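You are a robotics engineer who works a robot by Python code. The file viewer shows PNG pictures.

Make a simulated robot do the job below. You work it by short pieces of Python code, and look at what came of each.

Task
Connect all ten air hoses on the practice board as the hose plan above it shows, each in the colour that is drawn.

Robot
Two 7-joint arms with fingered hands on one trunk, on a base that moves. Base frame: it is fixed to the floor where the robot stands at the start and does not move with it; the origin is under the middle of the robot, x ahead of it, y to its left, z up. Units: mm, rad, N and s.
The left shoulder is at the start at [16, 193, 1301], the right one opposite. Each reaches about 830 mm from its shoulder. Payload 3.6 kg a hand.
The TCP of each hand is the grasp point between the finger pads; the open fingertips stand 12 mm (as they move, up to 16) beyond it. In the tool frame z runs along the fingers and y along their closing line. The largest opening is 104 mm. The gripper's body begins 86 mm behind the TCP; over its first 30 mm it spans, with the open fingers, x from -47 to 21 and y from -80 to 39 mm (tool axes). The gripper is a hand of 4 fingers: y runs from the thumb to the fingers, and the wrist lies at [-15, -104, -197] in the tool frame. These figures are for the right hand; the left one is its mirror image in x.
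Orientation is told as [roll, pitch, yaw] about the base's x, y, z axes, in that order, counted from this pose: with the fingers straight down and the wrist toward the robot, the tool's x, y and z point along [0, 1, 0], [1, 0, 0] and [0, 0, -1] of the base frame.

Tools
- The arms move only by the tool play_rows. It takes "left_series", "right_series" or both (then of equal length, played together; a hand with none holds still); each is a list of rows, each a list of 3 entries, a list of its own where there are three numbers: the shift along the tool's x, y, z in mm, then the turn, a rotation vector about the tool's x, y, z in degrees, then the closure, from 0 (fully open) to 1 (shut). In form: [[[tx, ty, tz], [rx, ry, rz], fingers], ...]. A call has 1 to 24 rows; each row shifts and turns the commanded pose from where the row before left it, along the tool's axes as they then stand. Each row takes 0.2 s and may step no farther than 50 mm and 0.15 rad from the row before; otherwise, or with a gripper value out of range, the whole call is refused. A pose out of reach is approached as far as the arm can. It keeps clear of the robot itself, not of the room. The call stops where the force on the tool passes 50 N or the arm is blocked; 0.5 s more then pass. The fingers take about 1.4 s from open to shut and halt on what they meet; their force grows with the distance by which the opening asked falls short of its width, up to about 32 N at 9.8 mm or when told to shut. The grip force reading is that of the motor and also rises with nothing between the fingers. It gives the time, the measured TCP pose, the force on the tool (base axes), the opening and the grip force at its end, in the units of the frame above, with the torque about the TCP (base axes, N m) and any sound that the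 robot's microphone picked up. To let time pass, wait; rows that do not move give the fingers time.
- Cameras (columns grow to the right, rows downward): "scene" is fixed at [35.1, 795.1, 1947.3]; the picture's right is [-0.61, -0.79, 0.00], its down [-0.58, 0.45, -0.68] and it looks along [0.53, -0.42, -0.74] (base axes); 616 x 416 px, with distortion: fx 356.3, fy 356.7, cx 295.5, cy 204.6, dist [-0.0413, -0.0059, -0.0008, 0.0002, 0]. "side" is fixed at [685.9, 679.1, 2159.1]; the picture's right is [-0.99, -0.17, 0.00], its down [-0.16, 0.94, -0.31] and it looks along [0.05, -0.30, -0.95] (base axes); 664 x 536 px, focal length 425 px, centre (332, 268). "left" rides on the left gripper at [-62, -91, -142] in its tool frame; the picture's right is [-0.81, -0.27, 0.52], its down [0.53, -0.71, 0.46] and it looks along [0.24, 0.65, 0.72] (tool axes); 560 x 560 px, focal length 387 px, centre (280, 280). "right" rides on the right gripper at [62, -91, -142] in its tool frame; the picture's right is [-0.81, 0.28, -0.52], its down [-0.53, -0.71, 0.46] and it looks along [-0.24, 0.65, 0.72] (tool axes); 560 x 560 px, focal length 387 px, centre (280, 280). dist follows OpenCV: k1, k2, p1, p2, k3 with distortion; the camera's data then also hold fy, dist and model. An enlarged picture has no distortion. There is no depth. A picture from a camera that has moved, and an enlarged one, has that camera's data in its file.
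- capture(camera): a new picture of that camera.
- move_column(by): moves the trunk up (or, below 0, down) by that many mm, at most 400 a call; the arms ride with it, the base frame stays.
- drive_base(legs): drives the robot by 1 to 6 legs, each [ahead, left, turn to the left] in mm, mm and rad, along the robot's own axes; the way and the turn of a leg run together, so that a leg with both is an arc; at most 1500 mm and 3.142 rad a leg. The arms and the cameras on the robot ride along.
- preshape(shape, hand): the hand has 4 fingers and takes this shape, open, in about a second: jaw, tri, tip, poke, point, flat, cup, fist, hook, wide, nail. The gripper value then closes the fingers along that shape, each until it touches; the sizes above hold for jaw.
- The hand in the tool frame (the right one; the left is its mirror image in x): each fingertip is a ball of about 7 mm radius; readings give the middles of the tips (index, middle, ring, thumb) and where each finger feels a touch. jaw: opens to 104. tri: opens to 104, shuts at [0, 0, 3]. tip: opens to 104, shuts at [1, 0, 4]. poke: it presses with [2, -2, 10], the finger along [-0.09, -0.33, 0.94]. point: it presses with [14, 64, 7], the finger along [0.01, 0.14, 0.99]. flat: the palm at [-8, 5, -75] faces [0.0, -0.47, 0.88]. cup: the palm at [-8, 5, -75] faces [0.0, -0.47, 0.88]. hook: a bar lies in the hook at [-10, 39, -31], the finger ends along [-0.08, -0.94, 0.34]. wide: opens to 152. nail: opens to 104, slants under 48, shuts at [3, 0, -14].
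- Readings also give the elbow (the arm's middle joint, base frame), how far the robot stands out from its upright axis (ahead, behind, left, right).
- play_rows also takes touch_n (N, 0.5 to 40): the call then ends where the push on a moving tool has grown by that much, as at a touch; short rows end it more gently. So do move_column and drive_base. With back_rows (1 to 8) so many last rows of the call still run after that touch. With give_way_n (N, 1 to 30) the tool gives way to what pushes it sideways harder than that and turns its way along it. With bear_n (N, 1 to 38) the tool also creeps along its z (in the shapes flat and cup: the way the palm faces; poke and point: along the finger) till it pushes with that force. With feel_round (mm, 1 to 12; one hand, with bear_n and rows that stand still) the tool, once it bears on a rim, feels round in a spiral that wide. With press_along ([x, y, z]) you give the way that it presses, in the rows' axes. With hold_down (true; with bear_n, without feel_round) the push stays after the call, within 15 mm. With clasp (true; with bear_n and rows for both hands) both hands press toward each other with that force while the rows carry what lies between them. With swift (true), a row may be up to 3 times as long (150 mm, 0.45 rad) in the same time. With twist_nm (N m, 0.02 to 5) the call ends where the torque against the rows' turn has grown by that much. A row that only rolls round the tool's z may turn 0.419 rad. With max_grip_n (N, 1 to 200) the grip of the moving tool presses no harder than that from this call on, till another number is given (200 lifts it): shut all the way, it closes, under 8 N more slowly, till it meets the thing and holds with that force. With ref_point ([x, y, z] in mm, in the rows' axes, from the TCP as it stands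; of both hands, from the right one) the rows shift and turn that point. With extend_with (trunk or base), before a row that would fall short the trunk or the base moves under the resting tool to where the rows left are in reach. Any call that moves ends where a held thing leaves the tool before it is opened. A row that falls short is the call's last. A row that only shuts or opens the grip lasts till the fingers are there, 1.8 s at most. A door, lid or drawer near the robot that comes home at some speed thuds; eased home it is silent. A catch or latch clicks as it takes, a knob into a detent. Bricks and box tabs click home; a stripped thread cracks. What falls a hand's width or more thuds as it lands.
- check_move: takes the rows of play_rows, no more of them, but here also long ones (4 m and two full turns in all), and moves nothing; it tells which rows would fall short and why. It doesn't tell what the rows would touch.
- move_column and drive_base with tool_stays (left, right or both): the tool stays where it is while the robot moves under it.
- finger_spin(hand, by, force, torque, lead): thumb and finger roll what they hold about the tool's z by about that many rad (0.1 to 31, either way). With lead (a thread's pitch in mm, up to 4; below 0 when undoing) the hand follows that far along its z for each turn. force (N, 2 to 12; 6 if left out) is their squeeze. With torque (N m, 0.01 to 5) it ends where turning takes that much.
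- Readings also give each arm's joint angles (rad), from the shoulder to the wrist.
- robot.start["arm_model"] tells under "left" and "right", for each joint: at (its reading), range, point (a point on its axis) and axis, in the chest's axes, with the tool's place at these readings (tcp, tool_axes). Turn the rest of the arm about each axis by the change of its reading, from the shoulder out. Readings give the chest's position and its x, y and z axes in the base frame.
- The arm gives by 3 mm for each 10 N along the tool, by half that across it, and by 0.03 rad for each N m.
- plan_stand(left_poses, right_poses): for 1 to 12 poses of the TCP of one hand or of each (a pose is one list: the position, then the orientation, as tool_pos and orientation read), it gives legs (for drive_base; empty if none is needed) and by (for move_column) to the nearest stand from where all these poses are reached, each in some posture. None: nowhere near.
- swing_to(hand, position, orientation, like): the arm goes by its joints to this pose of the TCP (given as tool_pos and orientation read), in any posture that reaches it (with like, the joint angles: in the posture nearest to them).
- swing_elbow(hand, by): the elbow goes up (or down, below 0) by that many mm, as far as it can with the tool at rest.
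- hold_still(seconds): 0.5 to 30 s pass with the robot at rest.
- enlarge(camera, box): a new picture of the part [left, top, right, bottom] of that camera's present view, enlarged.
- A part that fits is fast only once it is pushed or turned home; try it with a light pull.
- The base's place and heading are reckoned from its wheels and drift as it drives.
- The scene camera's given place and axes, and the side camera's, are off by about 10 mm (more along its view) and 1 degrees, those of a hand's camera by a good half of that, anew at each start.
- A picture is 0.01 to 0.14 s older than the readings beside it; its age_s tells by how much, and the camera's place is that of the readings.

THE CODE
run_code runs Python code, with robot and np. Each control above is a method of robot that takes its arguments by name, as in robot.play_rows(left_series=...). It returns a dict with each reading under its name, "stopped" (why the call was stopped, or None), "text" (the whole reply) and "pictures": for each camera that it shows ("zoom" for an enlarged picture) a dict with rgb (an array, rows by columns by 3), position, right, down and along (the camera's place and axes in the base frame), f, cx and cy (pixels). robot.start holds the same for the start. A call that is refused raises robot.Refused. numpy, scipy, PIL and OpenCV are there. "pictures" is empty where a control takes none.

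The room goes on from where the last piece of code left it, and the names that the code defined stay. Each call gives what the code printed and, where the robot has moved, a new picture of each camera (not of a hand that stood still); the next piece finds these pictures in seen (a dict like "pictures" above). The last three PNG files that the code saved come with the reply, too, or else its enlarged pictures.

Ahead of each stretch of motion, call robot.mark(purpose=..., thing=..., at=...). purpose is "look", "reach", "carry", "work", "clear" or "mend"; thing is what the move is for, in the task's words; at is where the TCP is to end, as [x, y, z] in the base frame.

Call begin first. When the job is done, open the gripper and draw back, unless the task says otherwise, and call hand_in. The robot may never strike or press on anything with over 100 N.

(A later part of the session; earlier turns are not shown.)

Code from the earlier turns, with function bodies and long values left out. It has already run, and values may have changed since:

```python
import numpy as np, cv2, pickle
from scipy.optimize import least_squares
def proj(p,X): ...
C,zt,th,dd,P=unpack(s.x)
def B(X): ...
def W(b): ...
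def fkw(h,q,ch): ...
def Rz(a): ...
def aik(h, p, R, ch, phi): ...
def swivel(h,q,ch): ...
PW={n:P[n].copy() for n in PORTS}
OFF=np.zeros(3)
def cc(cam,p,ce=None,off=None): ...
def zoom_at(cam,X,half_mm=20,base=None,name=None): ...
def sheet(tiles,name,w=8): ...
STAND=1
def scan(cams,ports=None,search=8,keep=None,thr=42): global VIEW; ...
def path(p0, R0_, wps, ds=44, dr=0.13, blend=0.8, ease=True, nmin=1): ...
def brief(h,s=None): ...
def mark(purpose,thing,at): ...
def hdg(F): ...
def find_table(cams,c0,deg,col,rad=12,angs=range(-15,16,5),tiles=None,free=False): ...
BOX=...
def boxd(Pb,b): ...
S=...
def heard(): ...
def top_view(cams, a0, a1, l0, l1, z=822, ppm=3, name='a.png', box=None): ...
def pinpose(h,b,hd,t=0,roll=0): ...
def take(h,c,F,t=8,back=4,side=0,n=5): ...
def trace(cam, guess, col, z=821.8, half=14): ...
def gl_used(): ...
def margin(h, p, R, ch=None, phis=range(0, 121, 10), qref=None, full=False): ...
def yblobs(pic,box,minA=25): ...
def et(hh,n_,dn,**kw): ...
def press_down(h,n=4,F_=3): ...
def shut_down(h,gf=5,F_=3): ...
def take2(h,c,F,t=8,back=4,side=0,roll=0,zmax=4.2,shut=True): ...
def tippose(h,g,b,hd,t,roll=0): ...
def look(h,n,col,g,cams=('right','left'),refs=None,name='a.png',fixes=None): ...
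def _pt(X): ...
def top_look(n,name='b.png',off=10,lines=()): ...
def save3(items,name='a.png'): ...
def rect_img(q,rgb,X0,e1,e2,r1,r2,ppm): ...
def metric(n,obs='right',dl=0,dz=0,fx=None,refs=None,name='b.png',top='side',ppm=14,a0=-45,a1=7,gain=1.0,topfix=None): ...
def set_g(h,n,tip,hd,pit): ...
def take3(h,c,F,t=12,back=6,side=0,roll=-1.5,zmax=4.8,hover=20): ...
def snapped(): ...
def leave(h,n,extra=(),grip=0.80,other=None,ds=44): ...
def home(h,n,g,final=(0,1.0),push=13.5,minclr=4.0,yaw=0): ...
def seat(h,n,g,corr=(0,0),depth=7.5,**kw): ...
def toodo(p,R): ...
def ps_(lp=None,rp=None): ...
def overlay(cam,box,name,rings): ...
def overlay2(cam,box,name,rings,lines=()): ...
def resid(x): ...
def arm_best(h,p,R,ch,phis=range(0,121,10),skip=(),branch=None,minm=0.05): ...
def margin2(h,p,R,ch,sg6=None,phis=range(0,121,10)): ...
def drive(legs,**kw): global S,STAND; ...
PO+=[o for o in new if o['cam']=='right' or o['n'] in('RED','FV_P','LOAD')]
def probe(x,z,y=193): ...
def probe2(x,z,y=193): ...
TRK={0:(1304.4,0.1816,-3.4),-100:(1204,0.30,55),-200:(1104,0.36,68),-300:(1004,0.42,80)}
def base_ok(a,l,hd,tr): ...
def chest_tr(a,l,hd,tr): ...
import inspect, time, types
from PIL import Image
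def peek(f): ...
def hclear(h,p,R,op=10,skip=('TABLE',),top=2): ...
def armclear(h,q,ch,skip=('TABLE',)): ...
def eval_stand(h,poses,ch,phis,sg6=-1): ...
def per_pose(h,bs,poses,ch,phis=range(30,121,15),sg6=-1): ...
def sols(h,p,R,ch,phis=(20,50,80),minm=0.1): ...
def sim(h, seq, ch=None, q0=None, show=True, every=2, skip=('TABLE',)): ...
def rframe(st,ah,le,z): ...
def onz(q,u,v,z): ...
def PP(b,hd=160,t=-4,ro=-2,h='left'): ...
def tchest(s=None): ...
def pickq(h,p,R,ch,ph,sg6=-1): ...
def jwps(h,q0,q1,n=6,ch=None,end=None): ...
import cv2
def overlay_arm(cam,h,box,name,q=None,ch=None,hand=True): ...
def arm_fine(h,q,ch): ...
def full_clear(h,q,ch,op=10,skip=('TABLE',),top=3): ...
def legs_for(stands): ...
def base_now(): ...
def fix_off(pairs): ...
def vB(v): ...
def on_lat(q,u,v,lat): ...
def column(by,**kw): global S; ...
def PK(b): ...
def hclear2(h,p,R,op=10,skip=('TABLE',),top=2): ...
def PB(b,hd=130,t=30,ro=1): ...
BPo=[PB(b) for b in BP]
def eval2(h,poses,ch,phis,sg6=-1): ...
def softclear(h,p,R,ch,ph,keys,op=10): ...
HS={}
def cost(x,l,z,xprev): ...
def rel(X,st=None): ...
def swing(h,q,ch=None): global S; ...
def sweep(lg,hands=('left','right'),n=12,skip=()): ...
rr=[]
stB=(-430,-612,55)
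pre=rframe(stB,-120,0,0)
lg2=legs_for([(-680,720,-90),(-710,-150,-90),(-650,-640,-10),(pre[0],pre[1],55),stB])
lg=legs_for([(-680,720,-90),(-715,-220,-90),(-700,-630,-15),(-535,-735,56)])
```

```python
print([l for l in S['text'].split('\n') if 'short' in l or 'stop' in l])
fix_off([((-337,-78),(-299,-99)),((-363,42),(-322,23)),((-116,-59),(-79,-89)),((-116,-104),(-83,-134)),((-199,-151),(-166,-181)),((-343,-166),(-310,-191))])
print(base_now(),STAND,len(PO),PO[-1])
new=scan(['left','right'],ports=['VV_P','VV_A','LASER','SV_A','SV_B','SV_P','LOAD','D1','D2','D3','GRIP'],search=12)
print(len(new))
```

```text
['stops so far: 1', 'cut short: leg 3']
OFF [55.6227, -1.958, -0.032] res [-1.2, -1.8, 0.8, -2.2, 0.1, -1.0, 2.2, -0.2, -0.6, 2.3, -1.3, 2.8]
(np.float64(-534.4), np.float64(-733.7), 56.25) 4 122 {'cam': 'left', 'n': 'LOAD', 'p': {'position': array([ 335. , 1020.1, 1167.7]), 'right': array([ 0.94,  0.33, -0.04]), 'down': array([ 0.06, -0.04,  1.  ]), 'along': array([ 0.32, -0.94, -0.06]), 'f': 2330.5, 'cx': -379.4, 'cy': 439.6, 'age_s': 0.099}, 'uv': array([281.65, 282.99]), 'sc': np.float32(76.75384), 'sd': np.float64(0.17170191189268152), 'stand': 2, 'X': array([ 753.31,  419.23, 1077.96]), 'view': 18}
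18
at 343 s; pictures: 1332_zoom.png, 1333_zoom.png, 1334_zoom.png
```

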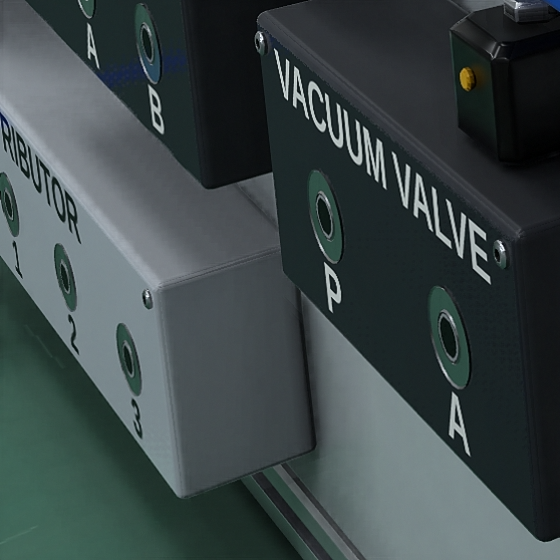

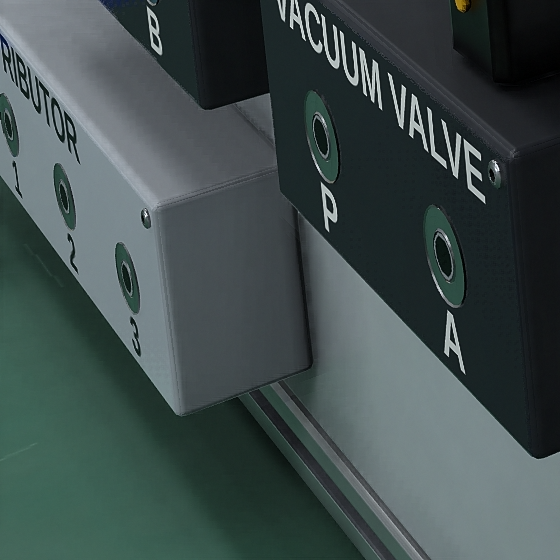

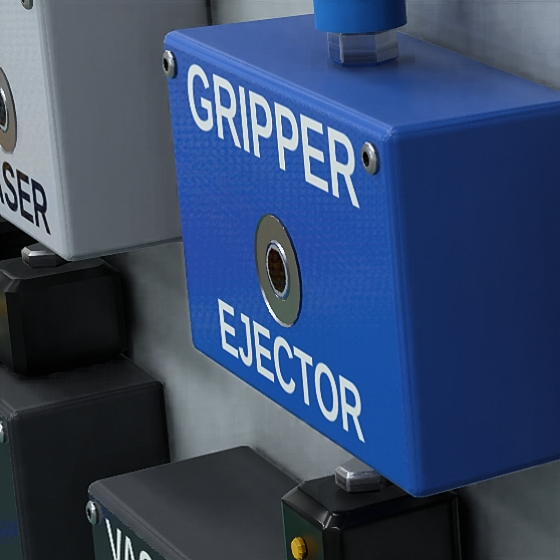

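```python
def fit_off(obs,quiet=False):
    def res(x):
        r=[]
        for o in obs:
            q=cc(o['cam'],o['p'],off=x); X=PW[o['n']]; dep=(X-np.array(q['position']))@np.array(q['along'])
            r+=list((np.array(proj(q,X)).ravel()[:2]-o['uv'])*dep/q['f'])
        return np.array(r)
    r=least_squares(res,np.array(OFF,float),x_scale=[1,1,0.001],loss='soft_l1',f_scale=0.7)
    OFF[:]=r.x; e=r.fun.reshape(-1,2)
    if not quiet: print('OFF',r.x.round(4).tolist(),[(o['cam'][0],o['n'],round(float(o['sc'])),x.round(1).tolist()) for o,x in zip(obs,e)])
    return e
e=fit_off(new); print(base_now())
top_view(['right'],-100,260,-460,-100,z=820,ppm=3,name='b.png')
top_view(['side'],-100,260,-460,-100,z=820,ppm=3,name='a.png')
```

```text
OFF [56.4121, -0.6277, -0.0347] [('l', 'VV_P', 85, [-0.7, 0.3]), ('l', 'VV_A', 85, [-0.9, 0.3]), ('l', 'LASER', 83, [-0.5, 0.7]), ('l', 'SV_A', 85, [-0.2, 0.3]), ('l', 'SV_B', 85, [-0.4, 0.3]), ('l', 'SV_P', 85, [-0.0, 0.3]), ('l', 'LOAD', 82, [-0.1, 0.6]), ('l', 'D1', 85, [0.1, 0.1]), ('l', 'D2', 84, [-0.1, 0.1]), ('l', 'D3', 84, [-0.2, 0.1]), ('r', 'VV_P', 81, [0.5, 1.7]), ('r', 'VV_A', 83, [0.4, 1.6]), ('r', 'LASER', 83, [0.6, 2.0]), ('r', 'SV_A', 78, [0.8, 1.8]), ('r', 'SV_B', 80, [0.7, 1.8]), ('r', 'D2', 76, [0.9, 1.7]), ('r', 'D3', 81, [0.9, 1.6]), ('r', 'GRIP', 85, [0.4, 1.9])]
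(np.float64(-535.4), np.float64(-731.9), 56.1)
at 343 s; pictures: b.png, a.png
```

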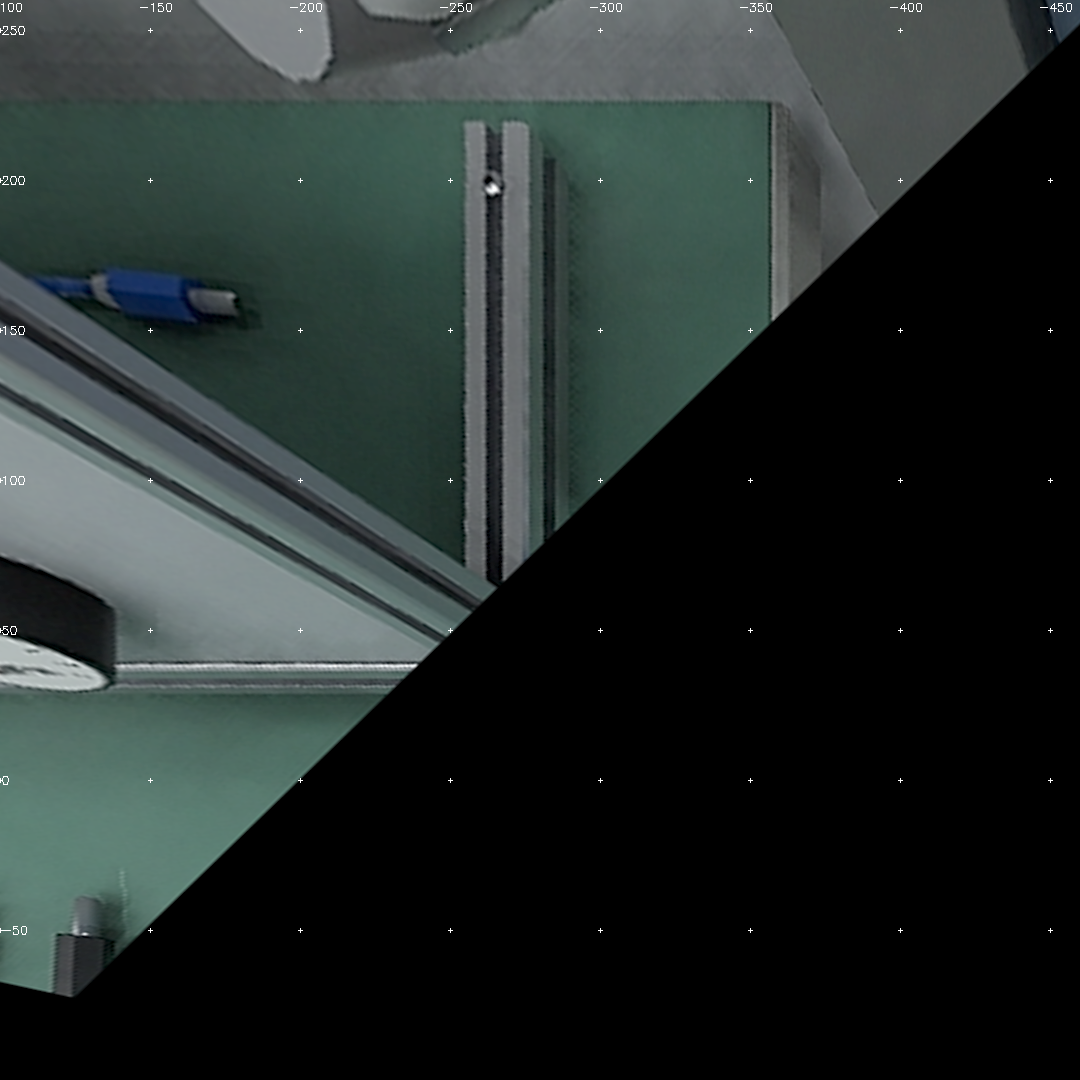

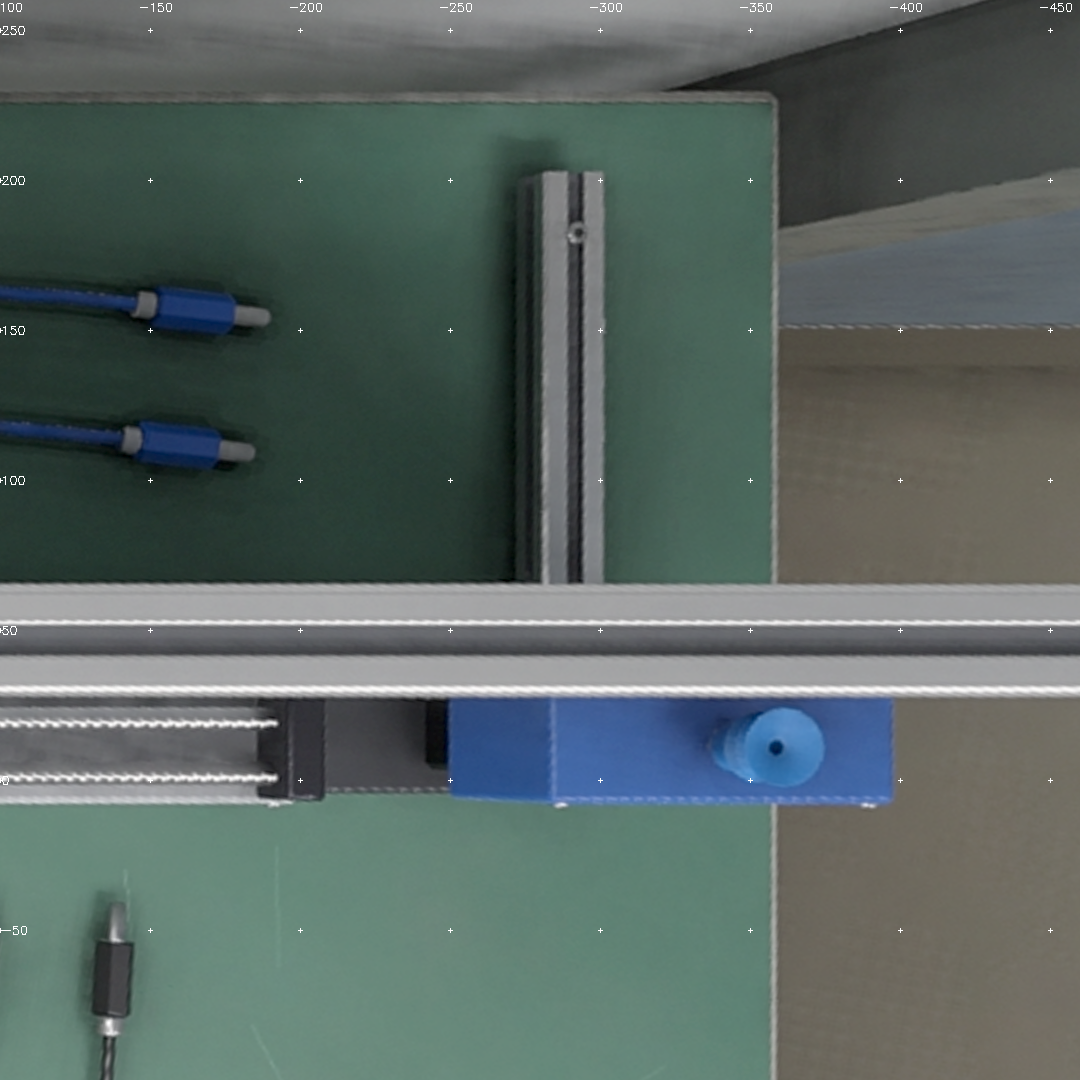

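```python
def draw_lines(cam,lines,name,box=None,sc=2):
    p=robot.capture(camera=cam)['pictures'][cam] if box is None else robot.enlarge(camera=cam,box=box)['pictures']['zoom']
    q=cc(cam,p); im=cv2.resize(p['rgb'],None,fx=sc,fy=sc,interpolation=cv2.INTER_CUBIC).copy()
    for A_,B_,col in lines:
        pts=np.array([np.array(proj(q,W(np.array(A_)*(1-k)+np.array(B_)*k))).ravel()[:2] for k in np.linspace(0,1,30)])*sc
        for u in pts[::1]: cv2.circle(im,(int(u[0]),int(u[1])),2,col,-1)
    Image.fromarray(im).save(name)
Ls=[((190,-385,800),(190,-385,1500),(255,0,0)),((190,-460,800),(190,-460,1500),(255,255,0)),((246,-385,800),(246,-385,1500),(0,255,0)),((47,-293,840),(47,-293,1442),(255,0,255)),((25,-293,840),(25,-293,1442),(0,255,255)),((140,-535,1010),(140,-535,1290),(255,128,0))]
draw_lines('right',Ls,'a.png'); draw_lines('side',Ls,'b.png',box=[150,20,350,240]); draw_lines('scene',Ls,'c.png',box=[240,20,420,200])
```

```text
at 343 s; pictures: a.png, b.png, c.png
```

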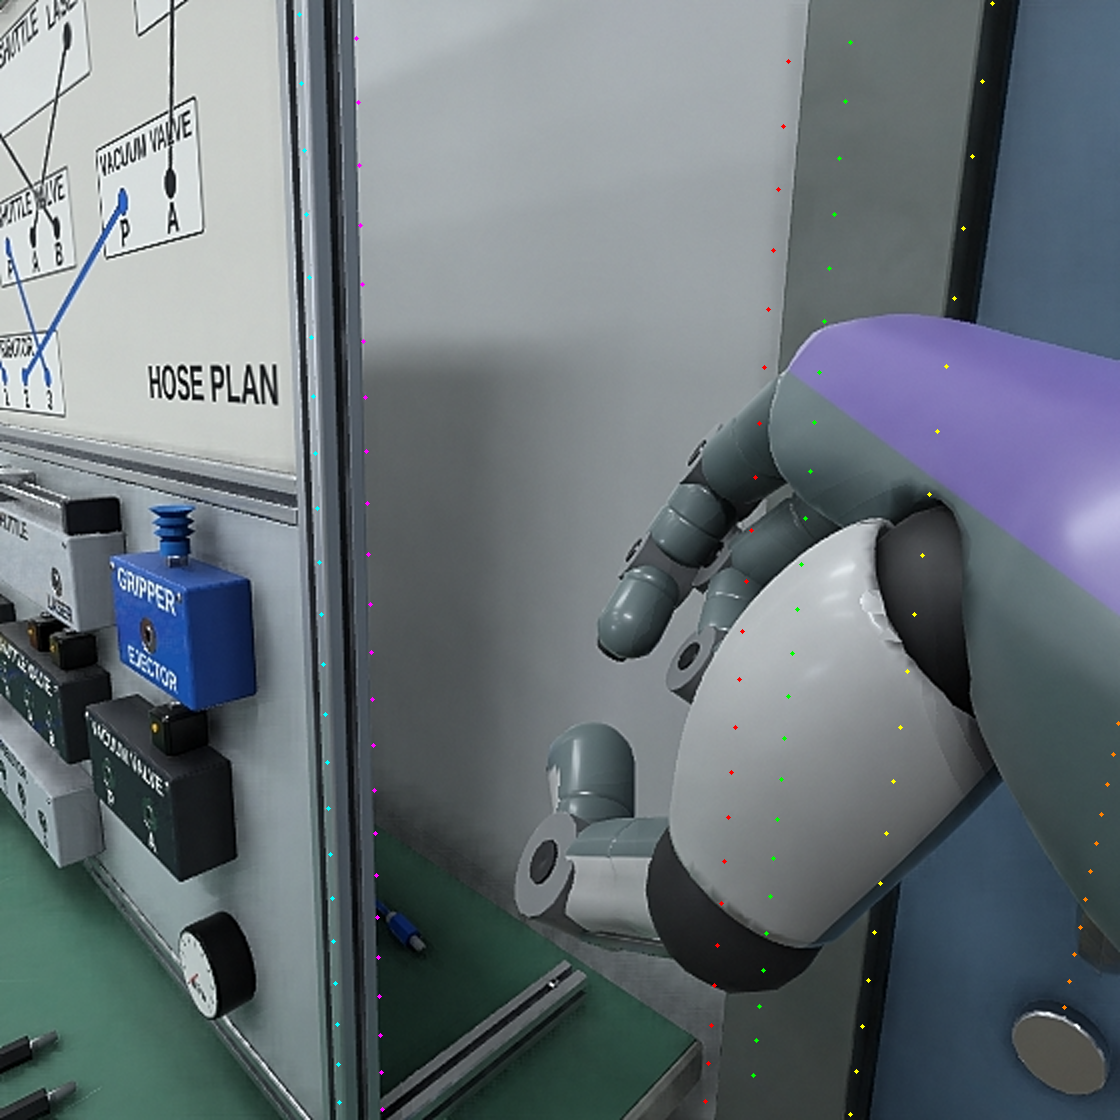

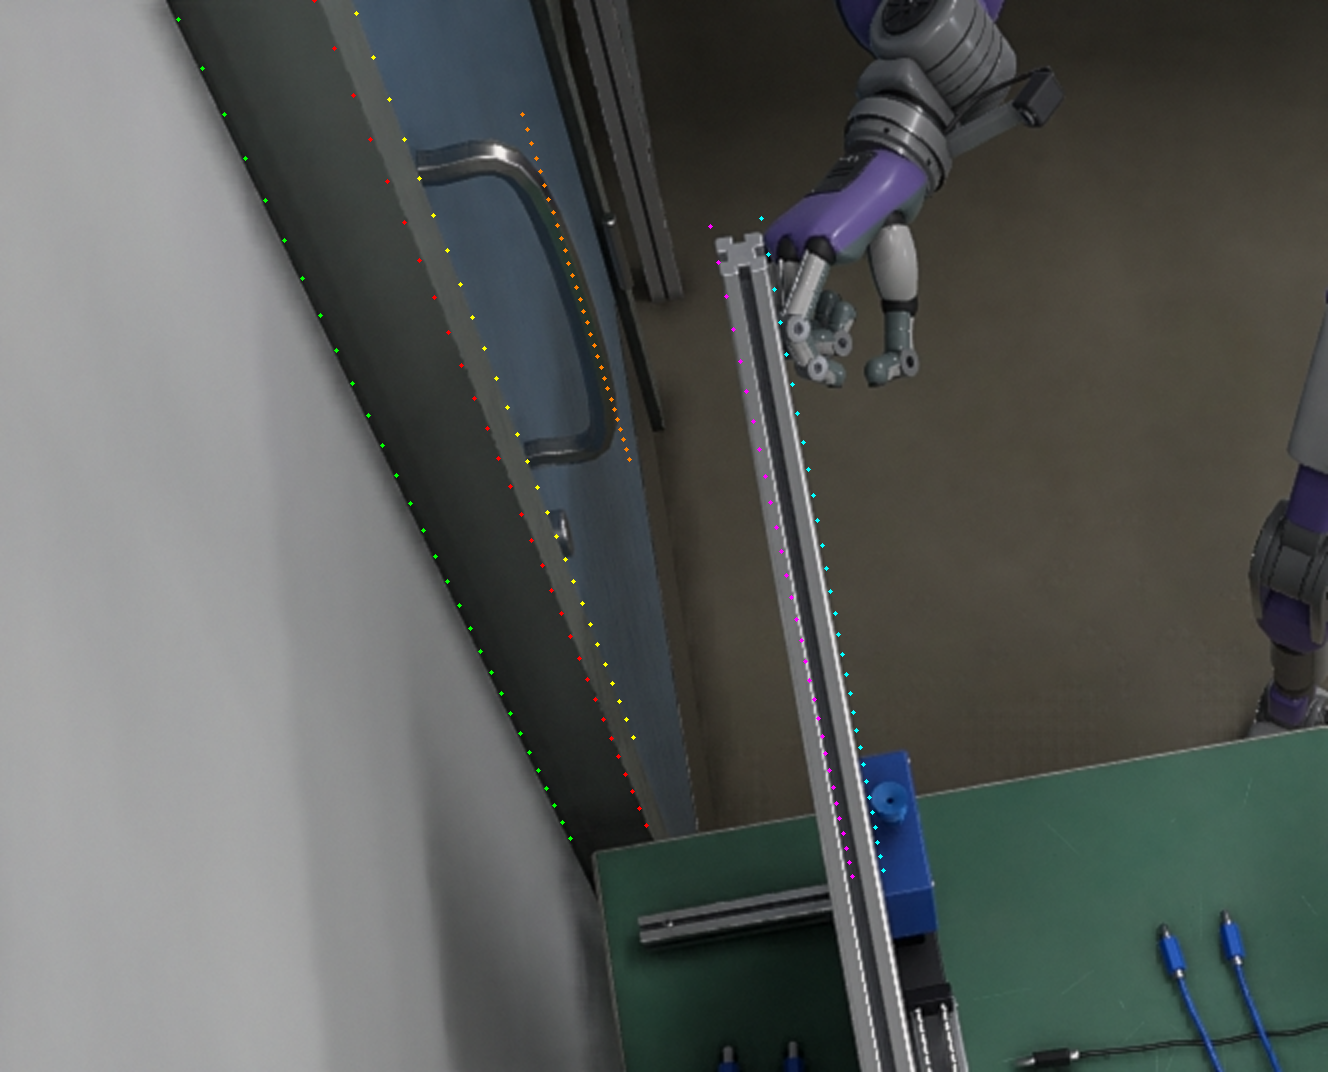

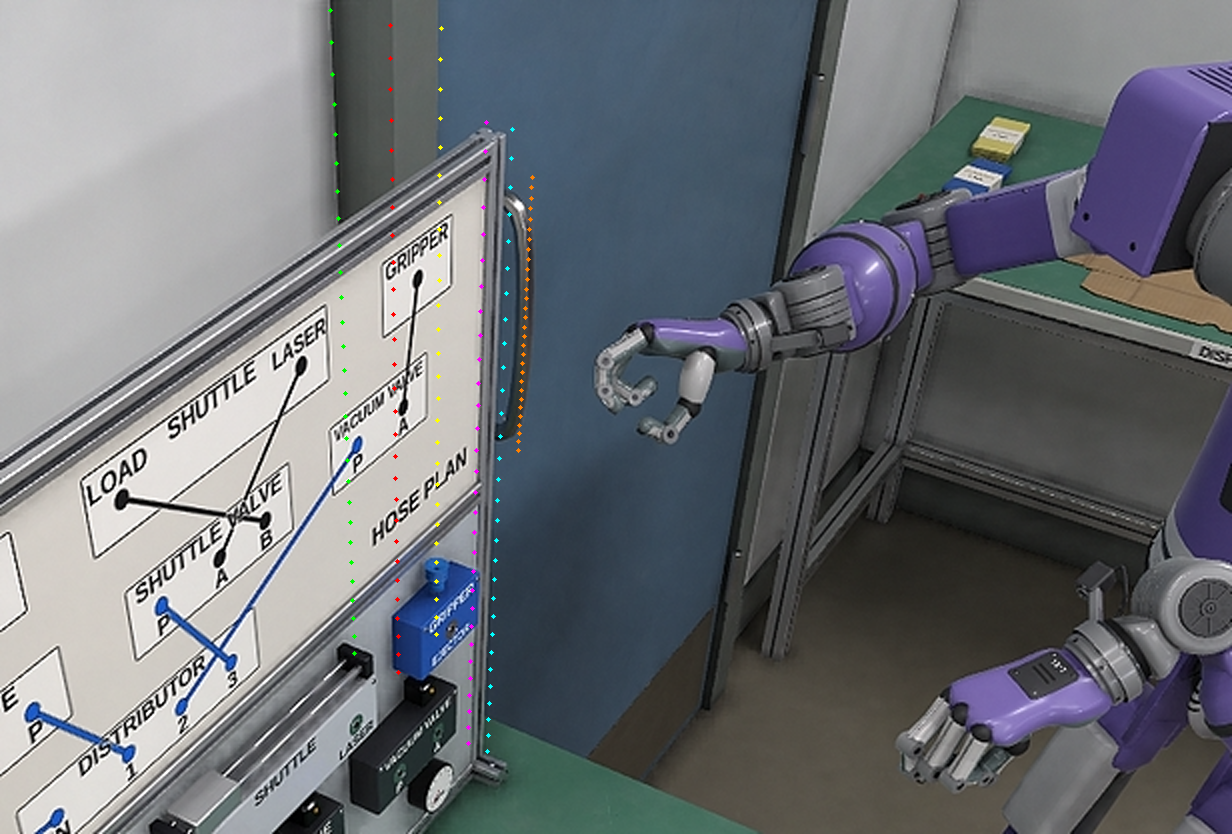

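```python
BOX['DFRAME']=(190,300,-460,-390,0,2200)
column(-100); brief('right'); brief('left')
c,Rc=tchest(); print(rel(c),np.arcsin(-Rc[2,0]))
TRK[-100]=(float(c[2]),float(np.arcsin(-Rc[2,0])),float(rel(c)[0]))
print(np.degrees(swivel('right',np.array(S['right_joint angles']),tchest())))
```

```text
stopped None chest [-508.8 -694.7 1196.2] pitch 0.446 [-420.0, 116.0] [544.0, 260.0, 414.0, 468.0]
right t 345.2 tcp [  -8.91 -457.17 1028.5 ] F(a,l,z) [-0.65 -0.28 -0.2 ] w 19.5 gf 0.1 tips [3.7, 16.9, -13.6] [3.4, -17.5, -14.4] q [ 0.33  0.68  0.2   2.33  0.3  -0.8   1.05] el [-171. -900.  944.] stopped: None
   | stops so far: 1
left t 345.2 tcp [-401.06 -241.02  957.2 ] F(a,l,z) [ 0.15  0.37 -0.4 ] w 20.6 gf 0.0 tips [-4.0, 17.9, -13.8] [-2.3, -19.1, -15.5] q [ 0.68  0.53 -0.29  2.42  0.21 -1.48  0.52] el [-738. -422.  928.] stopped: None
   | stops so far: 1
[  46.   -1. 1196.] 0.46262434288693505
43.22033285087668
at 345 s; pictures: scene, right, left, side
```

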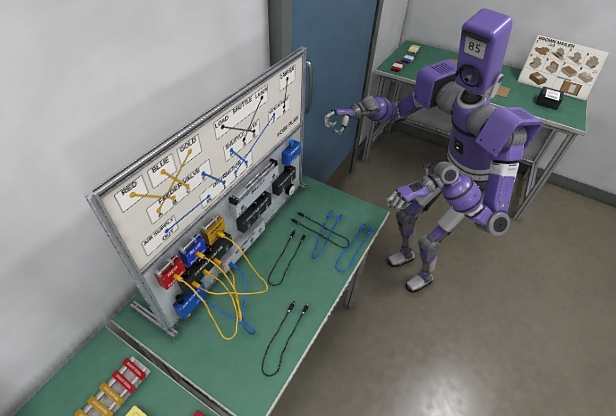

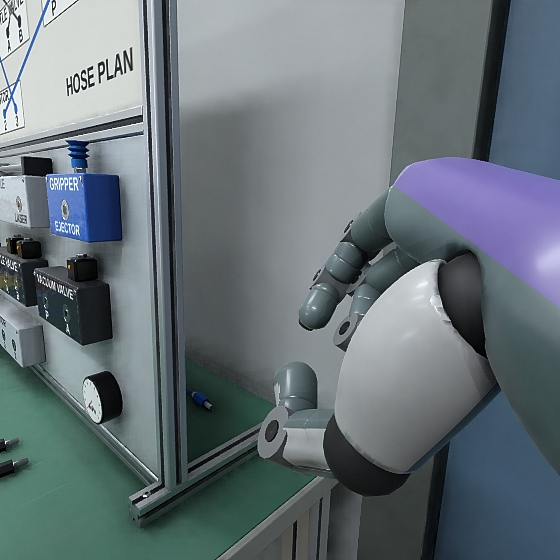

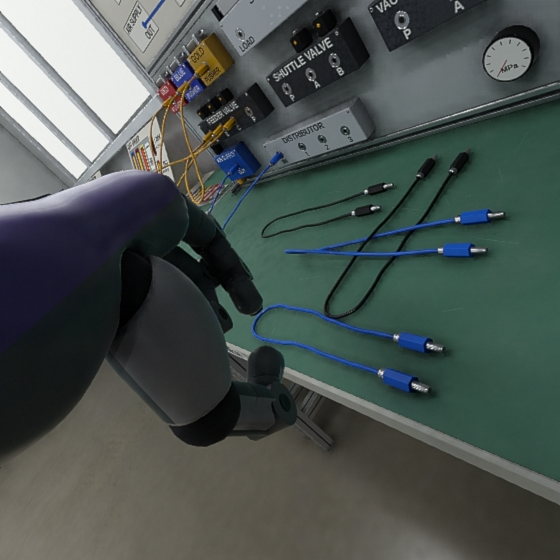

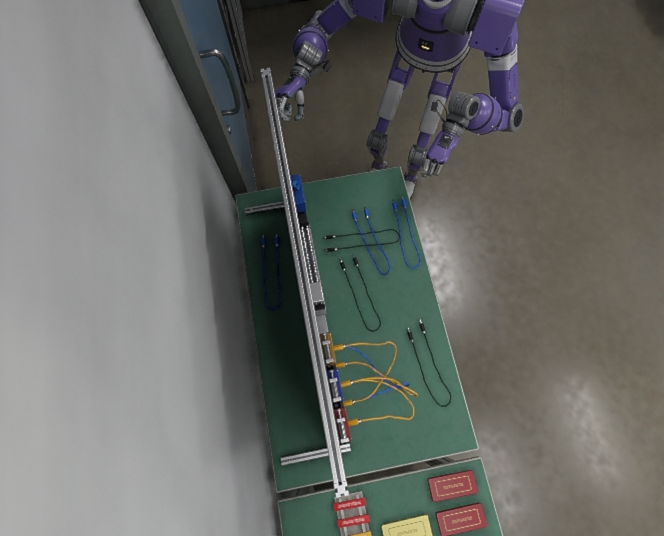

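```python
from scipy.spatial.transform import Rotation as Rot
def moved_chest(st):
    a0,l0,h0=base_now(); c0,Rc0=tchest(); Rr=Rz(np.radians(st[2]-h0)); return (W([st[0],st[1],0])+Rr@(c0-W([a0,l0,0])),Rr@Rc0)
def dists(h,p,R,ch,ph,keys):
    o=[(q,m) for q,m in aik(h,p,R,ch,np.radians(ph)) if q[5]<0.0 and abs(q[4])<2.2] 
    if not o: return None,None
    q,m=max(o,key=lambda x:x[1])
    _,_,n2,P2,r2=arm_fine(h,q,ch); nm,A,r=HS[h]
    Pb=B(np.r_[p+A@R.T,P2]); rad=np.r_[r,r2]
    return np.array([(boxd(Pb,BOX[k])-rad).min() for k in keys]+[m*200]),q
def opt_path(h,P0,P1,ch,keys,n=7,phs=(30,),want=42,init=None,wsm=0.05,rw=200.):
    Rr=P1[1]
    def vec(P): return np.r_[P[0],Rot.from_matrix(P[1]@Rr.T).as_rotvec()*rw]
    def pose_(v): return v[:3],Rot.from_rotvec(v[3:]/rw).as_matrix()@Rr
    v0,v1=vec(P0),vec(P1)
    V=np.array([v0+(v1-v0)*k/(n+1) for k in range(1,n+1)]) if init is None else np.array([vec(P) for P in init])
    def one(v):
        r=[]
        for ph in phs:
            d,_=dists(h,*pose_(v),ch,ph,keys)
            r.append(np.full(len(keys)+1,150.) if d is None else np.maximum(want-d,0))
        return np.concatenate(r)
    def res(x):
        V=x.reshape(-1,6); A=np.r_[[v0],V,[v1]]
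        return np.concatenate([one(v) for v in V]+[(wsm*np.diff(A,axis=0)).ravel(),(3*wsm*np.diff(A,2,axis=0)).ravel()])
    m=len(phs)*(len(keys)+1); N=len(V); sp=np.ones((N*m+6*(N+1)+6*N,6*N),bool); sp[:N*m]=False
    for i in range(N): sp[i*m:(i+1)*m,6*i:6*i+6]=True
    def jac(x):
        V=x.reshape(-1,6); J=np.zeros(sp.shape)
        for i,v in enumerate(V):
            r0=one(v)
            for j in range(6):
                w=v.copy(); w[j]+=0.5; J[i*m:(i+1)*m,6*i+j]=(one(w)-r0)/0.5
        D1=np.diff(np.eye(N+2),axis=0)[:,1:-1]; D2=np.diff(np.eye(N+2),2,axis=0)[:,1:-1]
        J[N*m:]=np.r_[np.kron(wsm*D1,np.eye(6)),np.kron(3*wsm*D2,np.eye(6))]
        return J
    r=least_squares(res,V.ravel(),jac=jac,max_nfev=40,x_scale=20.)
    return [pose_(v) for v in r.x.reshape(-1,6)]+[P1]
keysB=['PANEL','WALL','DFRAME','DOOR','HANDLE','FOOTR','TABLE']
for stB in ((-430,-612,55),(-425,-610,53),(-430,-606,58)):
    chB=moved_chest(stB); q=np.array(S['right_joint angles']); p,R=fkw('right',q,chB)[:2]
    print(stB,B(p).round(),full_clear('right',q,chB,skip=(),top=2),full_clear('left',np.array(S['left_joint angles']),chB,skip=(),top=1))
    for ph in (10,25,40,55):
        d,q=dists('right',*PB((156,-163,828)),chB,ph,keysB); print('   ',ph,d.round(),q.round(2))
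```

```text
(-430, -612, 55) [ 101. -348. 1027.] [(45.9, 'DFRAME', 'rPIP'), (60.5, 'HANDLE', 'flange')] [(131.7, 'TABLE', 'thIP')]
    10 [ 25.  22.  37.  84.  84.  44.  -0. 123.] [ 1.2   0.21 -0.01  0.91  0.56 -0.96  0.21]
    25 [ 25.  22.  33.  72.  67.  44.  -0. 145.] [ 1.22  0.32 -0.25  0.91  0.72 -0.89  0.33]
    40 [ 25.  22.  25.  60.  51.  44.  -0. 166.] [ 1.26  0.43 -0.5   0.91  0.87 -0.8   0.45]
    55 [ 25.  22.  19.  50.  37.  44.  -0. 176.] [ 1.33  0.52 -0.77  0.91  1.03 -0.71  0.55]
(-425, -610, 53) [ 115. -365. 1027.] [(33.0, 'DFRAME', 'rPIP'), (47.5, 'HANDLE', 'palm')] [(131.7, 'TABLE', 'thIP')]
    10 [ 25.  22.  37.  83.  83.  44.  -0. 117.] [ 1.21  0.18 -0.04  0.9   0.55 -0.95  0.22]
    25 [ 25.  22.  32.  71.  66.  44.  -0. 139.] [ 1.23  0.29 -0.28  0.9   0.71 -0.88  0.34]
    40 [ 25.  22.  25.  59.  49.  44.  -0. 159.] [ 1.28  0.39 -0.54  0.9   0.87 -0.8   0.45]
    55 [ 25.  22.  18.  50.  36.  44.  -0. 173.] [ 1.35  0.48 -0.81  0.9   1.03 -0.7   0.55]
(-430, -606, 58) [  87. -315. 1027.] [(36.1, 'PANEL', 'th'), (60.2, 'DFRAME', 'palm')] [(131.7, 'TABLE', 'thIP')]
    10 [ 25.  22.  37.  85.  88.  44.  -0. 132.] [ 1.13  0.26  0.06  1.02  0.55 -1.01  0.22]
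    25 [ 25.  22.  32.  71.  69.  44.  -0. 156.] [ 1.13  0.38 -0.17  1.02  0.7  -0.93  0.35]
    40 [ 25.  22.  24.  58.  50.  44.  -0. 180.] [ 1.17  0.5  -0.42  1.02  0.85 -0.84  0.48]
    55 [ 25.  22.  17.  48.  35.  44.  -0. 197.] [ 1.25  0.6  -0.69  1.02  1.   -0.73  0.59]
at 345 s; pictures: none, as the robot has not moved
```

```python
stB=(-430,-610,56); chB=moved_chest(stB); q=np.array(S['right_joint angles']); P0=fkw('right',q,chB)[:2]
nm,A,r=HS['right']; p,R=PB((156,-163,828)); zz=(p+A@R.T)[:,2]-r-819.7; print(sorted([(round(float(z),1),n) for z,n in zip(zz,nm)])[:8])
t0=time.time()
wpB=opt_path('right',P0,PB((154,-165,868)),chB,keysB,n=6,phs=(25,40),want=38)
print(time.time()-t0)
seq=path(*P0,wpB,ds=30)
qs=sim('right',seq,chB,q,every=1,skip=())
print([round(float(np.degrees(swivel('right',x,chB)))) for x in qs])
for ph in (10,25,40,55): print(ph,[int(dists('right',*P,chB,ph,keysB)[0].min()) for P in seq])
```

```text
[(0.2, 'th'), (0.8, 'i'), (1.5, 'iDIP'), (1.6, 'th'), (1.9, 'thIP'), (3.3, 'rPIP'), (5.6, 'mPIP'), (6.8, 'r')]
7.500856876373291
   0 [ 100. -328. 1017.] [ 0.37  0.7   0.15  2.28  0.32 -0.81  1.05] e 0.0 [(46.4, 'DFRAME', 'palm')] el [ -59. -772.  950.]
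   1 [ 108. -309.  997.] [ 0.46  0.72  0.07  2.19  0.36 -0.82  1.03] e 0.0 [(39.1, 'DFRAME', 'palm')] el [ -45. -758.  955.]
   2 [ 116. -293.  975.] [ 0.52  0.73 -0.    2.09  0.4  -0.8   1.01] e 0.0 [(39.1, 'PANEL', 'thIP')] el [ -36. -745.  957.]
   3 [ 122. -279.  952.] [ 0.57  0.72 -0.06  1.99  0.44 -0.75  0.98] e 0.0 [(37.6, 'PANEL', 'thIP')] el [ -33. -735.  957.]
   4 [ 127. -266.  928.] [ 0.61  0.71 -0.11  1.88  0.5  -0.68  0.96] e 0.0 [(36.6, 'HANDLE', 'fore')] el [ -32. -725.  955.]
   5 [ 129. -250.  905.] [ 0.66  0.69 -0.17  1.77  0.58 -0.63  0.94] e 0.0 [(30.8, 'HANDLE', 'fore')] el [ -29. -710.  954.]
   6 [ 129. -229.  887.] [ 0.75  0.66 -0.24  1.65  0.68 -0.63  0.92] e 0.0 [(27.0, 'HANDLE', 'fore')] el [ -23. -687.  956.]
   7 [ 131. -206.  875.] [ 0.88  0.63 -0.31  1.52  0.75 -0.71  0.9 ] e 0.0 [(19.7, 'PANEL', 'cam')] el [ -15. -657.  963.]
   8 [ 134. -183.  868.] [ 1.03  0.58 -0.38  1.37  0.81 -0.82  0.88] e 0.1 [(11.8, 'PANEL', 'cam')] el [  -7. -619.  976.]
   9 [ 138. -162.  861.] [ 1.16  0.52 -0.44  1.19  0.85 -0.9   0.82] e 0.1 [(25.8, 'PANEL', 'cam')] el [  -2. -581.  993.]
   10 [ 143. -159.  858.] [ 1.22  0.51 -0.48  1.12  0.86 -0.91  0.72] e 0.0 [(24.7, 'DFRAME', 'fore')] el [   1. -569. 1003.]
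   11 [ 149. -161.  855.] [ 1.25  0.52 -0.51  1.09  0.87 -0.9   0.61] e 0.0 [(22.0, 'DFRAME', 'fore')] el [   4. -567. 1008.]
   12 [ 151. -161.  854.] [ 1.25  0.52 -0.52  1.09  0.87 -0.9   0.57] e 0.1 [(21.2, 'DFRAME', 'fore')] el [   5. -566. 1010.]
[44, 45, 46, 46, 46, 46, 46, 44, 43, 41, 42, 43, 44]
10 [46, 39, 39, 37, 38, 36, 33, 19, 11, 25, 27, 24, 23]
25 [46, 39, 39, 37, 38, 36, 33, 19, 11, 25, 27, 24, 23]
40 [46, 39, 39, 37, 38, 36, 32, 19, 11, 25, 25, 23, 23]
55 [46, 39, 39, 37, 29, 22, 17, 8, 7, 16, 18, 16, 15]
at 345 s; pictures: none, as the robot has not moved
```

```python
def PB(b,hd=130,t=29,ro=0.5): return pinpose('right',list(b),hd,t,ro)
p,R=PB((156,-163,828)); zz=(p+A@R.T)[:,2]-r-819.7; print(sorted([(round(float(z),1),n) for z,n in zip(zz,nm)])[:8]); print(dists('right',p,R,chB,35,keysB)[0].round())
P1=PB((156,-166,864))
wpB=opt_path('right',P0,P1,chB,keysB,n=12,phs=(35,),want=32,wsm=0.12)
seq=path(*P0,wpB,ds=28)
qs=sim('right',seq,chB,q,every=1,skip=())
for ph in (10,25,40,55): print(ph,[int(dists('right',*P,chB,ph,keysB)[0].min()) for P in seq])
```

```text
[(0.0, 'th'), (0.9, 'i'), (1.4, 'th'), (1.6, 'thIP'), (1.8, 'iDIP'), (4.2, 'rPIP'), (6.3, 'mPIP'), (7.6, 'r')]
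[ 23.  23.  30.  65.  57.  45.  -0. 163.]
   0 [ 100. -330. 1018.] [ 0.37  0.67  0.17  2.29  0.31 -0.82  1.07] e 0.0 [(46.5, 'DFRAME', 'palm')] el [ -67. -770.  943.]
   1 [ 108. -315. 1000.] [ 0.43  0.63  0.13  2.22  0.34 -0.86  1.11] e 0.0 [(36.8, 'DFRAME', 'palm')] el [ -66. -752.  937.]
   2 [ 115. -300.  982.] [ 0.5   0.6   0.09  2.13  0.37 -0.89  1.15] e 0.0 [(31.6, 'DFRAME', 'palm')] el [ -65. -733.  932.]
   3 [ 123. -285.  963.] [ 0.56  0.56  0.06  2.04  0.41 -0.91  1.19] e 0.0 [(32.7, 'PANEL', 'thIP')] el [ -64. -714.  928.]
   4 [ 130. -268.  944.] [ 0.62  0.52  0.04  1.94  0.44 -0.94  1.22] e 0.0 [(33.7, 'PANEL', 'thb')] el [ -63. -693.  926.]
   5 [ 137. -251.  926.] [ 0.69  0.49  0.01  1.83  0.48 -0.95  1.24] e 0.0 [(36.3, 'PANEL', 'thb')] el [ -61. -672.  926.]
   6 [ 142. -232.  907.] [ 0.77  0.46 -0.02  1.7   0.51 -0.97  1.25] e 0.0 [(36.9, 'PANEL', 'cam')] el [ -57. -650.  929.]
   7 [ 145. -211.  891.] [ 0.85  0.44 -0.06  1.58  0.54 -1.    1.24] e 0.0 [(28.3, 'PANEL', 'cam')] el [ -50. -626.  936.]
   8 [ 144. -190.  876.] [ 0.95  0.42 -0.13  1.44  0.56 -1.02  1.18] e 0.0 [(30.3, 'DFRAME', 'wrist')] el [ -42. -602.  948.]
   9 [ 142. -176.  867.] [ 1.03  0.42 -0.2   1.33  0.61 -1.02  1.07] e 0.0 [(30.8, 'DFRAME', 'wrist')] el [ -32. -585.  961.]
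   10 [ 143. -169.  861.] [ 1.1   0.43 -0.25  1.24  0.66 -1.01  0.93] e 0.0 [(31.2, 'DFRAME', 'wrist')] el [ -24. -574.  973.]
   11 [ 145. -166.  857.] [ 1.14  0.44 -0.29  1.18  0.7  -0.99  0.8 ] e 0.0 [(29.5, 'PANEL', 'cam')] el [ -18. -567.  982.]
   12 [ 148. -164.  853.] [ 1.18  0.44 -0.33  1.13  0.74 -0.98  0.67] e 0.0 [(26.7, 'PANEL', 'cam')] el [ -14. -562.  989.]
   13 [ 152. -163.  851.] [ 1.21  0.45 -0.36  1.09  0.76 -0.96  0.54] e 0.0 [(23.5, 'WALL', 'palm')] el [ -10. -558.  995.]
   14 [ 153. -163.  850.] [ 1.21  0.45 -0.38  1.08  0.76 -0.95  0.5 ] e 0.1 [(22.5, 'WALL', 'palm')] el [  -9. -557.  997.]
10 [44, 36, 31, 32, 33, 36, 36, 28, 30, 30, 31, 29, 26, 23, 22]
25 [44, 36, 31, 32, 33, 36, 36, 28, 30, 30, 31, 29, 26, 23, 22]
40 [44, 36, 31, 32, 33, 33, 27, 24, 29, 30, 31, 29, 26, 23, 22]
55 [44, 36, 31, 32, 33, 21, 11, 5, 9, 12, 15, 19, 19, 17, 16]
at 345 s; pictures: none, as the robot has not moved
```

```python
lg=legs_for([stB]); print(np.round(lg,2)); sweep(lg)
drive(lg)
new=scan(['left'],ports=['VV_P','VV_A','LASER','SV_A','SV_B','SV_P','LOAD','D1','D2','D3'],search=10)
e=fit_off(new); print(base_now()); brief('right')
print(full_clear('right',np.array(S['right_joint angles']),tchest(),skip=()))
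top_view(['right'],40,260,-400,-60,z=820,ppm=3,name='b.png')
```

```text
[[159.83 -19.26  -0.  ]]
  to -430 -610 56 leg dist 288 (51.8, 'DFRAME', 'palm', 'right', 11)
stopped None [574.9, -430.2, 1.36]
OFF [58.6517, 0.8132, -0.0282] [('l', 'VV_P', 81, [0.1, -0.2]), ('l', 'SV_A', 85, [-0.3, -0.1]), ('l', 'SV_B', 85, [-0.3, -0.1]), ('l', 'SV_P', 85, [-0.2, -0.3]), ('l', 'LOAD', 84, [-0.7, -0.7]), ('l', 'D1', 84, [0.2, -0.1]), ('l', 'D2', 84, [0.1, 0.1]), ('l', 'D3', 85, [0.1, 0.2])]
(np.float64(-422.1), np.float64(-614.5), 56.36)
right t 346.9 tcp [ 101.35 -336.81 1027.8 ] F(a,l,z) [-0.63  0.03  1.  ] w 19.5 gf 0.0 tips [3.7, 16.9, -13.6] [3.4, -17.5, -14.4] q [ 0.34  0.68  0.19  2.33  0.3  -0.79  1.05] el [ -61. -781.  948.] stopped: None
   | stops so far: 1
[(47.5, 'DFRAME', 'palm'), (60.9, 'PANEL', 'th'), (62.7, 'HANDLE', 'flange')]
at 347 s; pictures: scene, right, left, side, b.png
```

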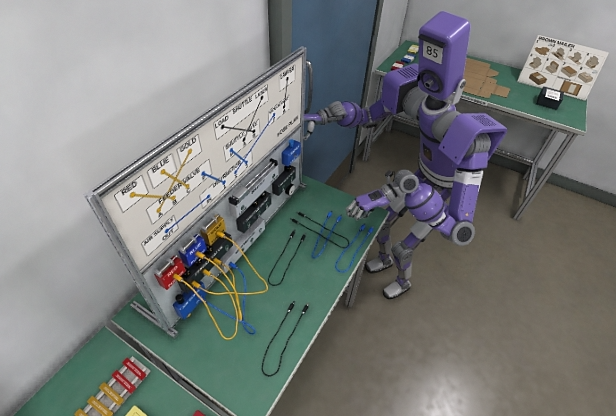

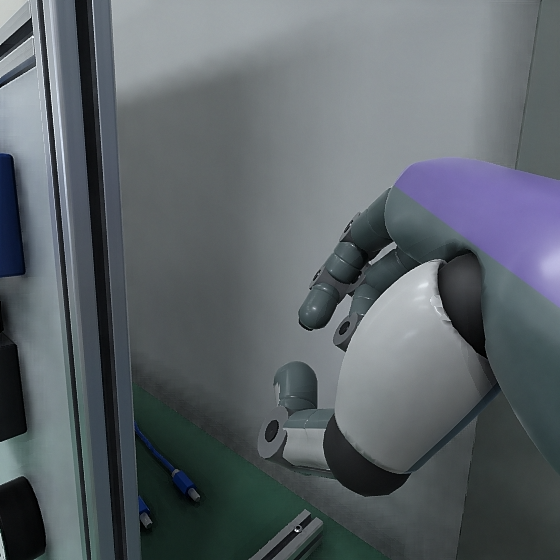

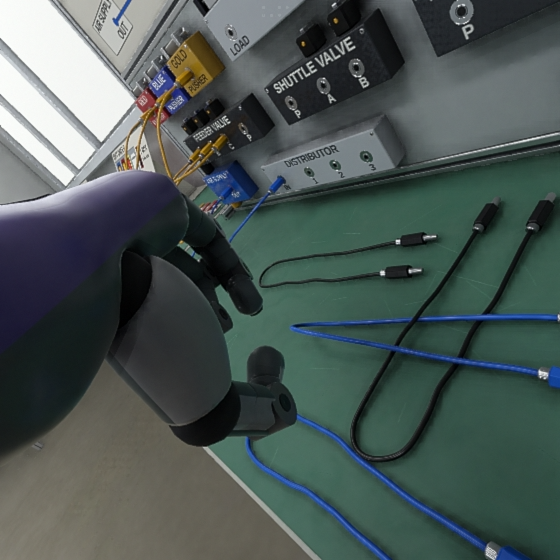

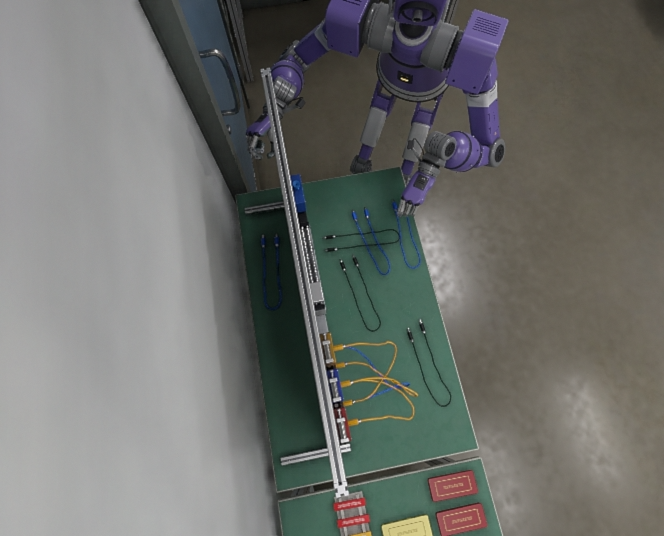

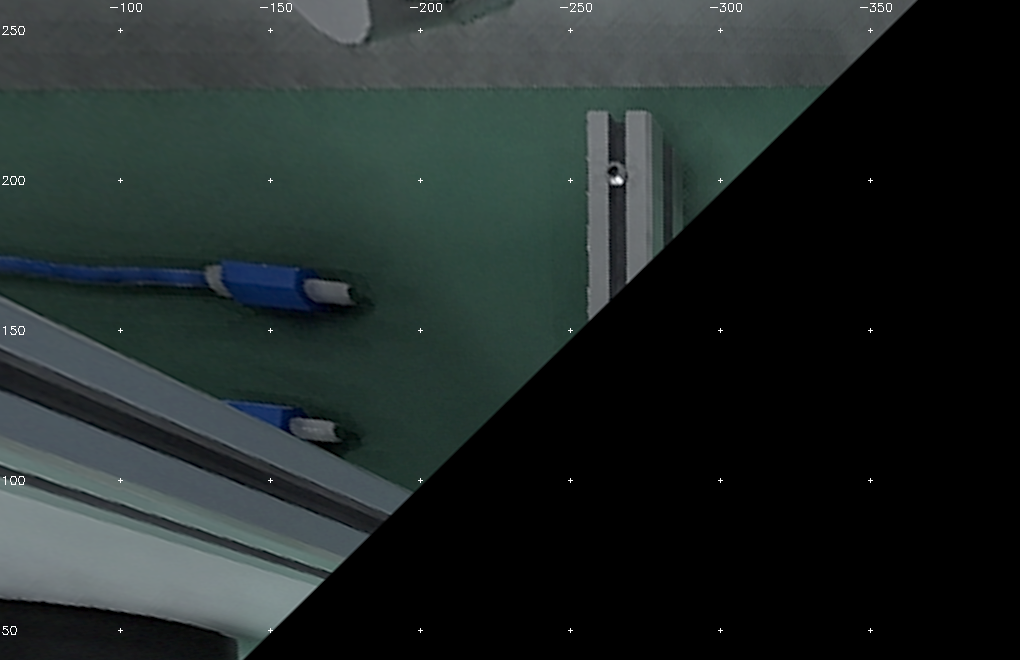

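```python
def blob_uv(cam,X,half=14,base=None):
    q=zoom_at(cam,X,half); return q
qz=zoom_at('right',W([183,-281,842]),22); print(type(qz), qz.keys() if isinstance(qz,dict) else len(qz))
save3([('right',W([183,-281,842]),22),('side',W([183,-281,842]),22),('right',W([155,-185,825.5]),22)],'a.png')
```

```text
<class 'dict'> dict_keys(['position', 'right', 'down', 'along', 'f', 'cx', 'cy', 'age_s', 'rgb'])
at 347 s; pictures: a.png
```

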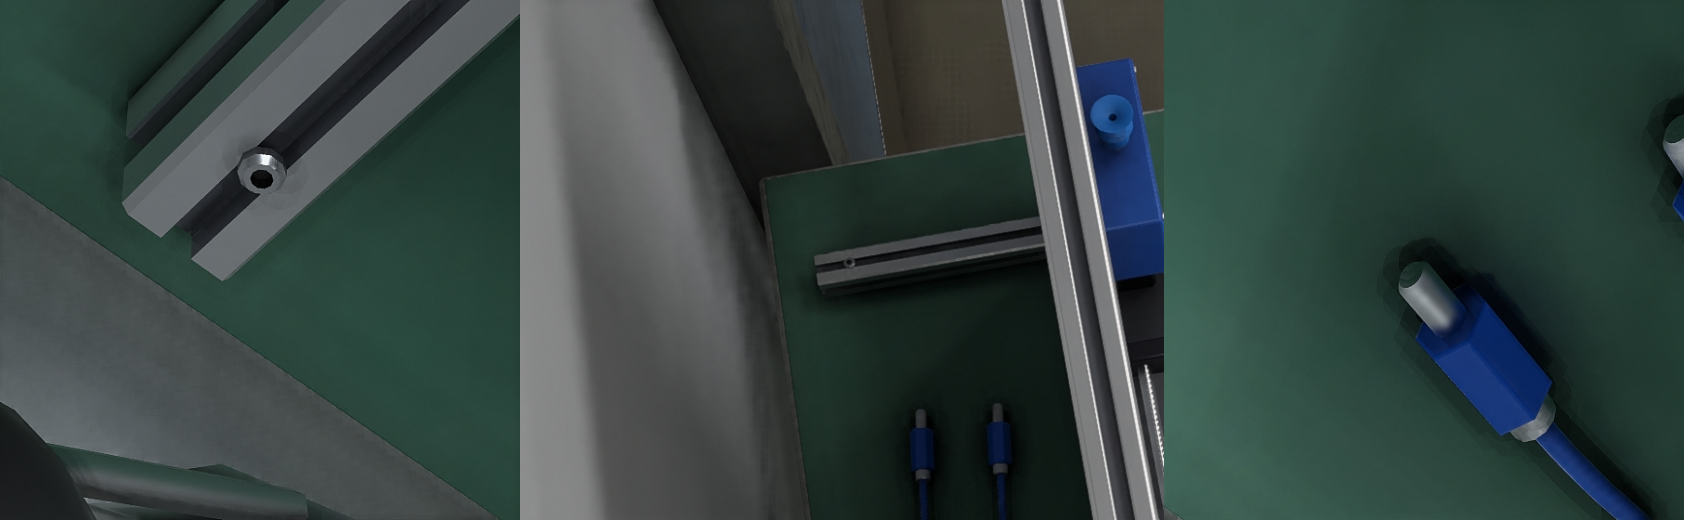

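```python
tiles=[]
o1=find_table(['side'],W([156,-163,zt]),-96,'B',rad=8,angs=range(-6,7,3),tiles=tiles)
o2=find_table(['right'],W([158,-160,zt]),-96,'B',rad=10,angs=range(-6,7,3),tiles=tiles)
print(type(o1),len(o1)); print(B(o1[0]),hdg(o1[1]),B(o2[0]),hdg(o2[1]))
sheet(tiles,'a.png',w=2)
```

```text
plug [ 156.04 -161.66  825.47] hdg -96.2 pitch 0.0 roll 3 score 0.81 inl 79/118
plug [ 160.93 -157.66  825.47] hdg -95.6 pitch -0.1 roll 0 score 0.82 inl 75/105
<class 'tuple'> 2
[ 156.04 -161.66  825.47] -96.23799563906574 [ 160.93 -157.66  825.47] -95.58909641896312
at 347 s; pictures: a.png
```

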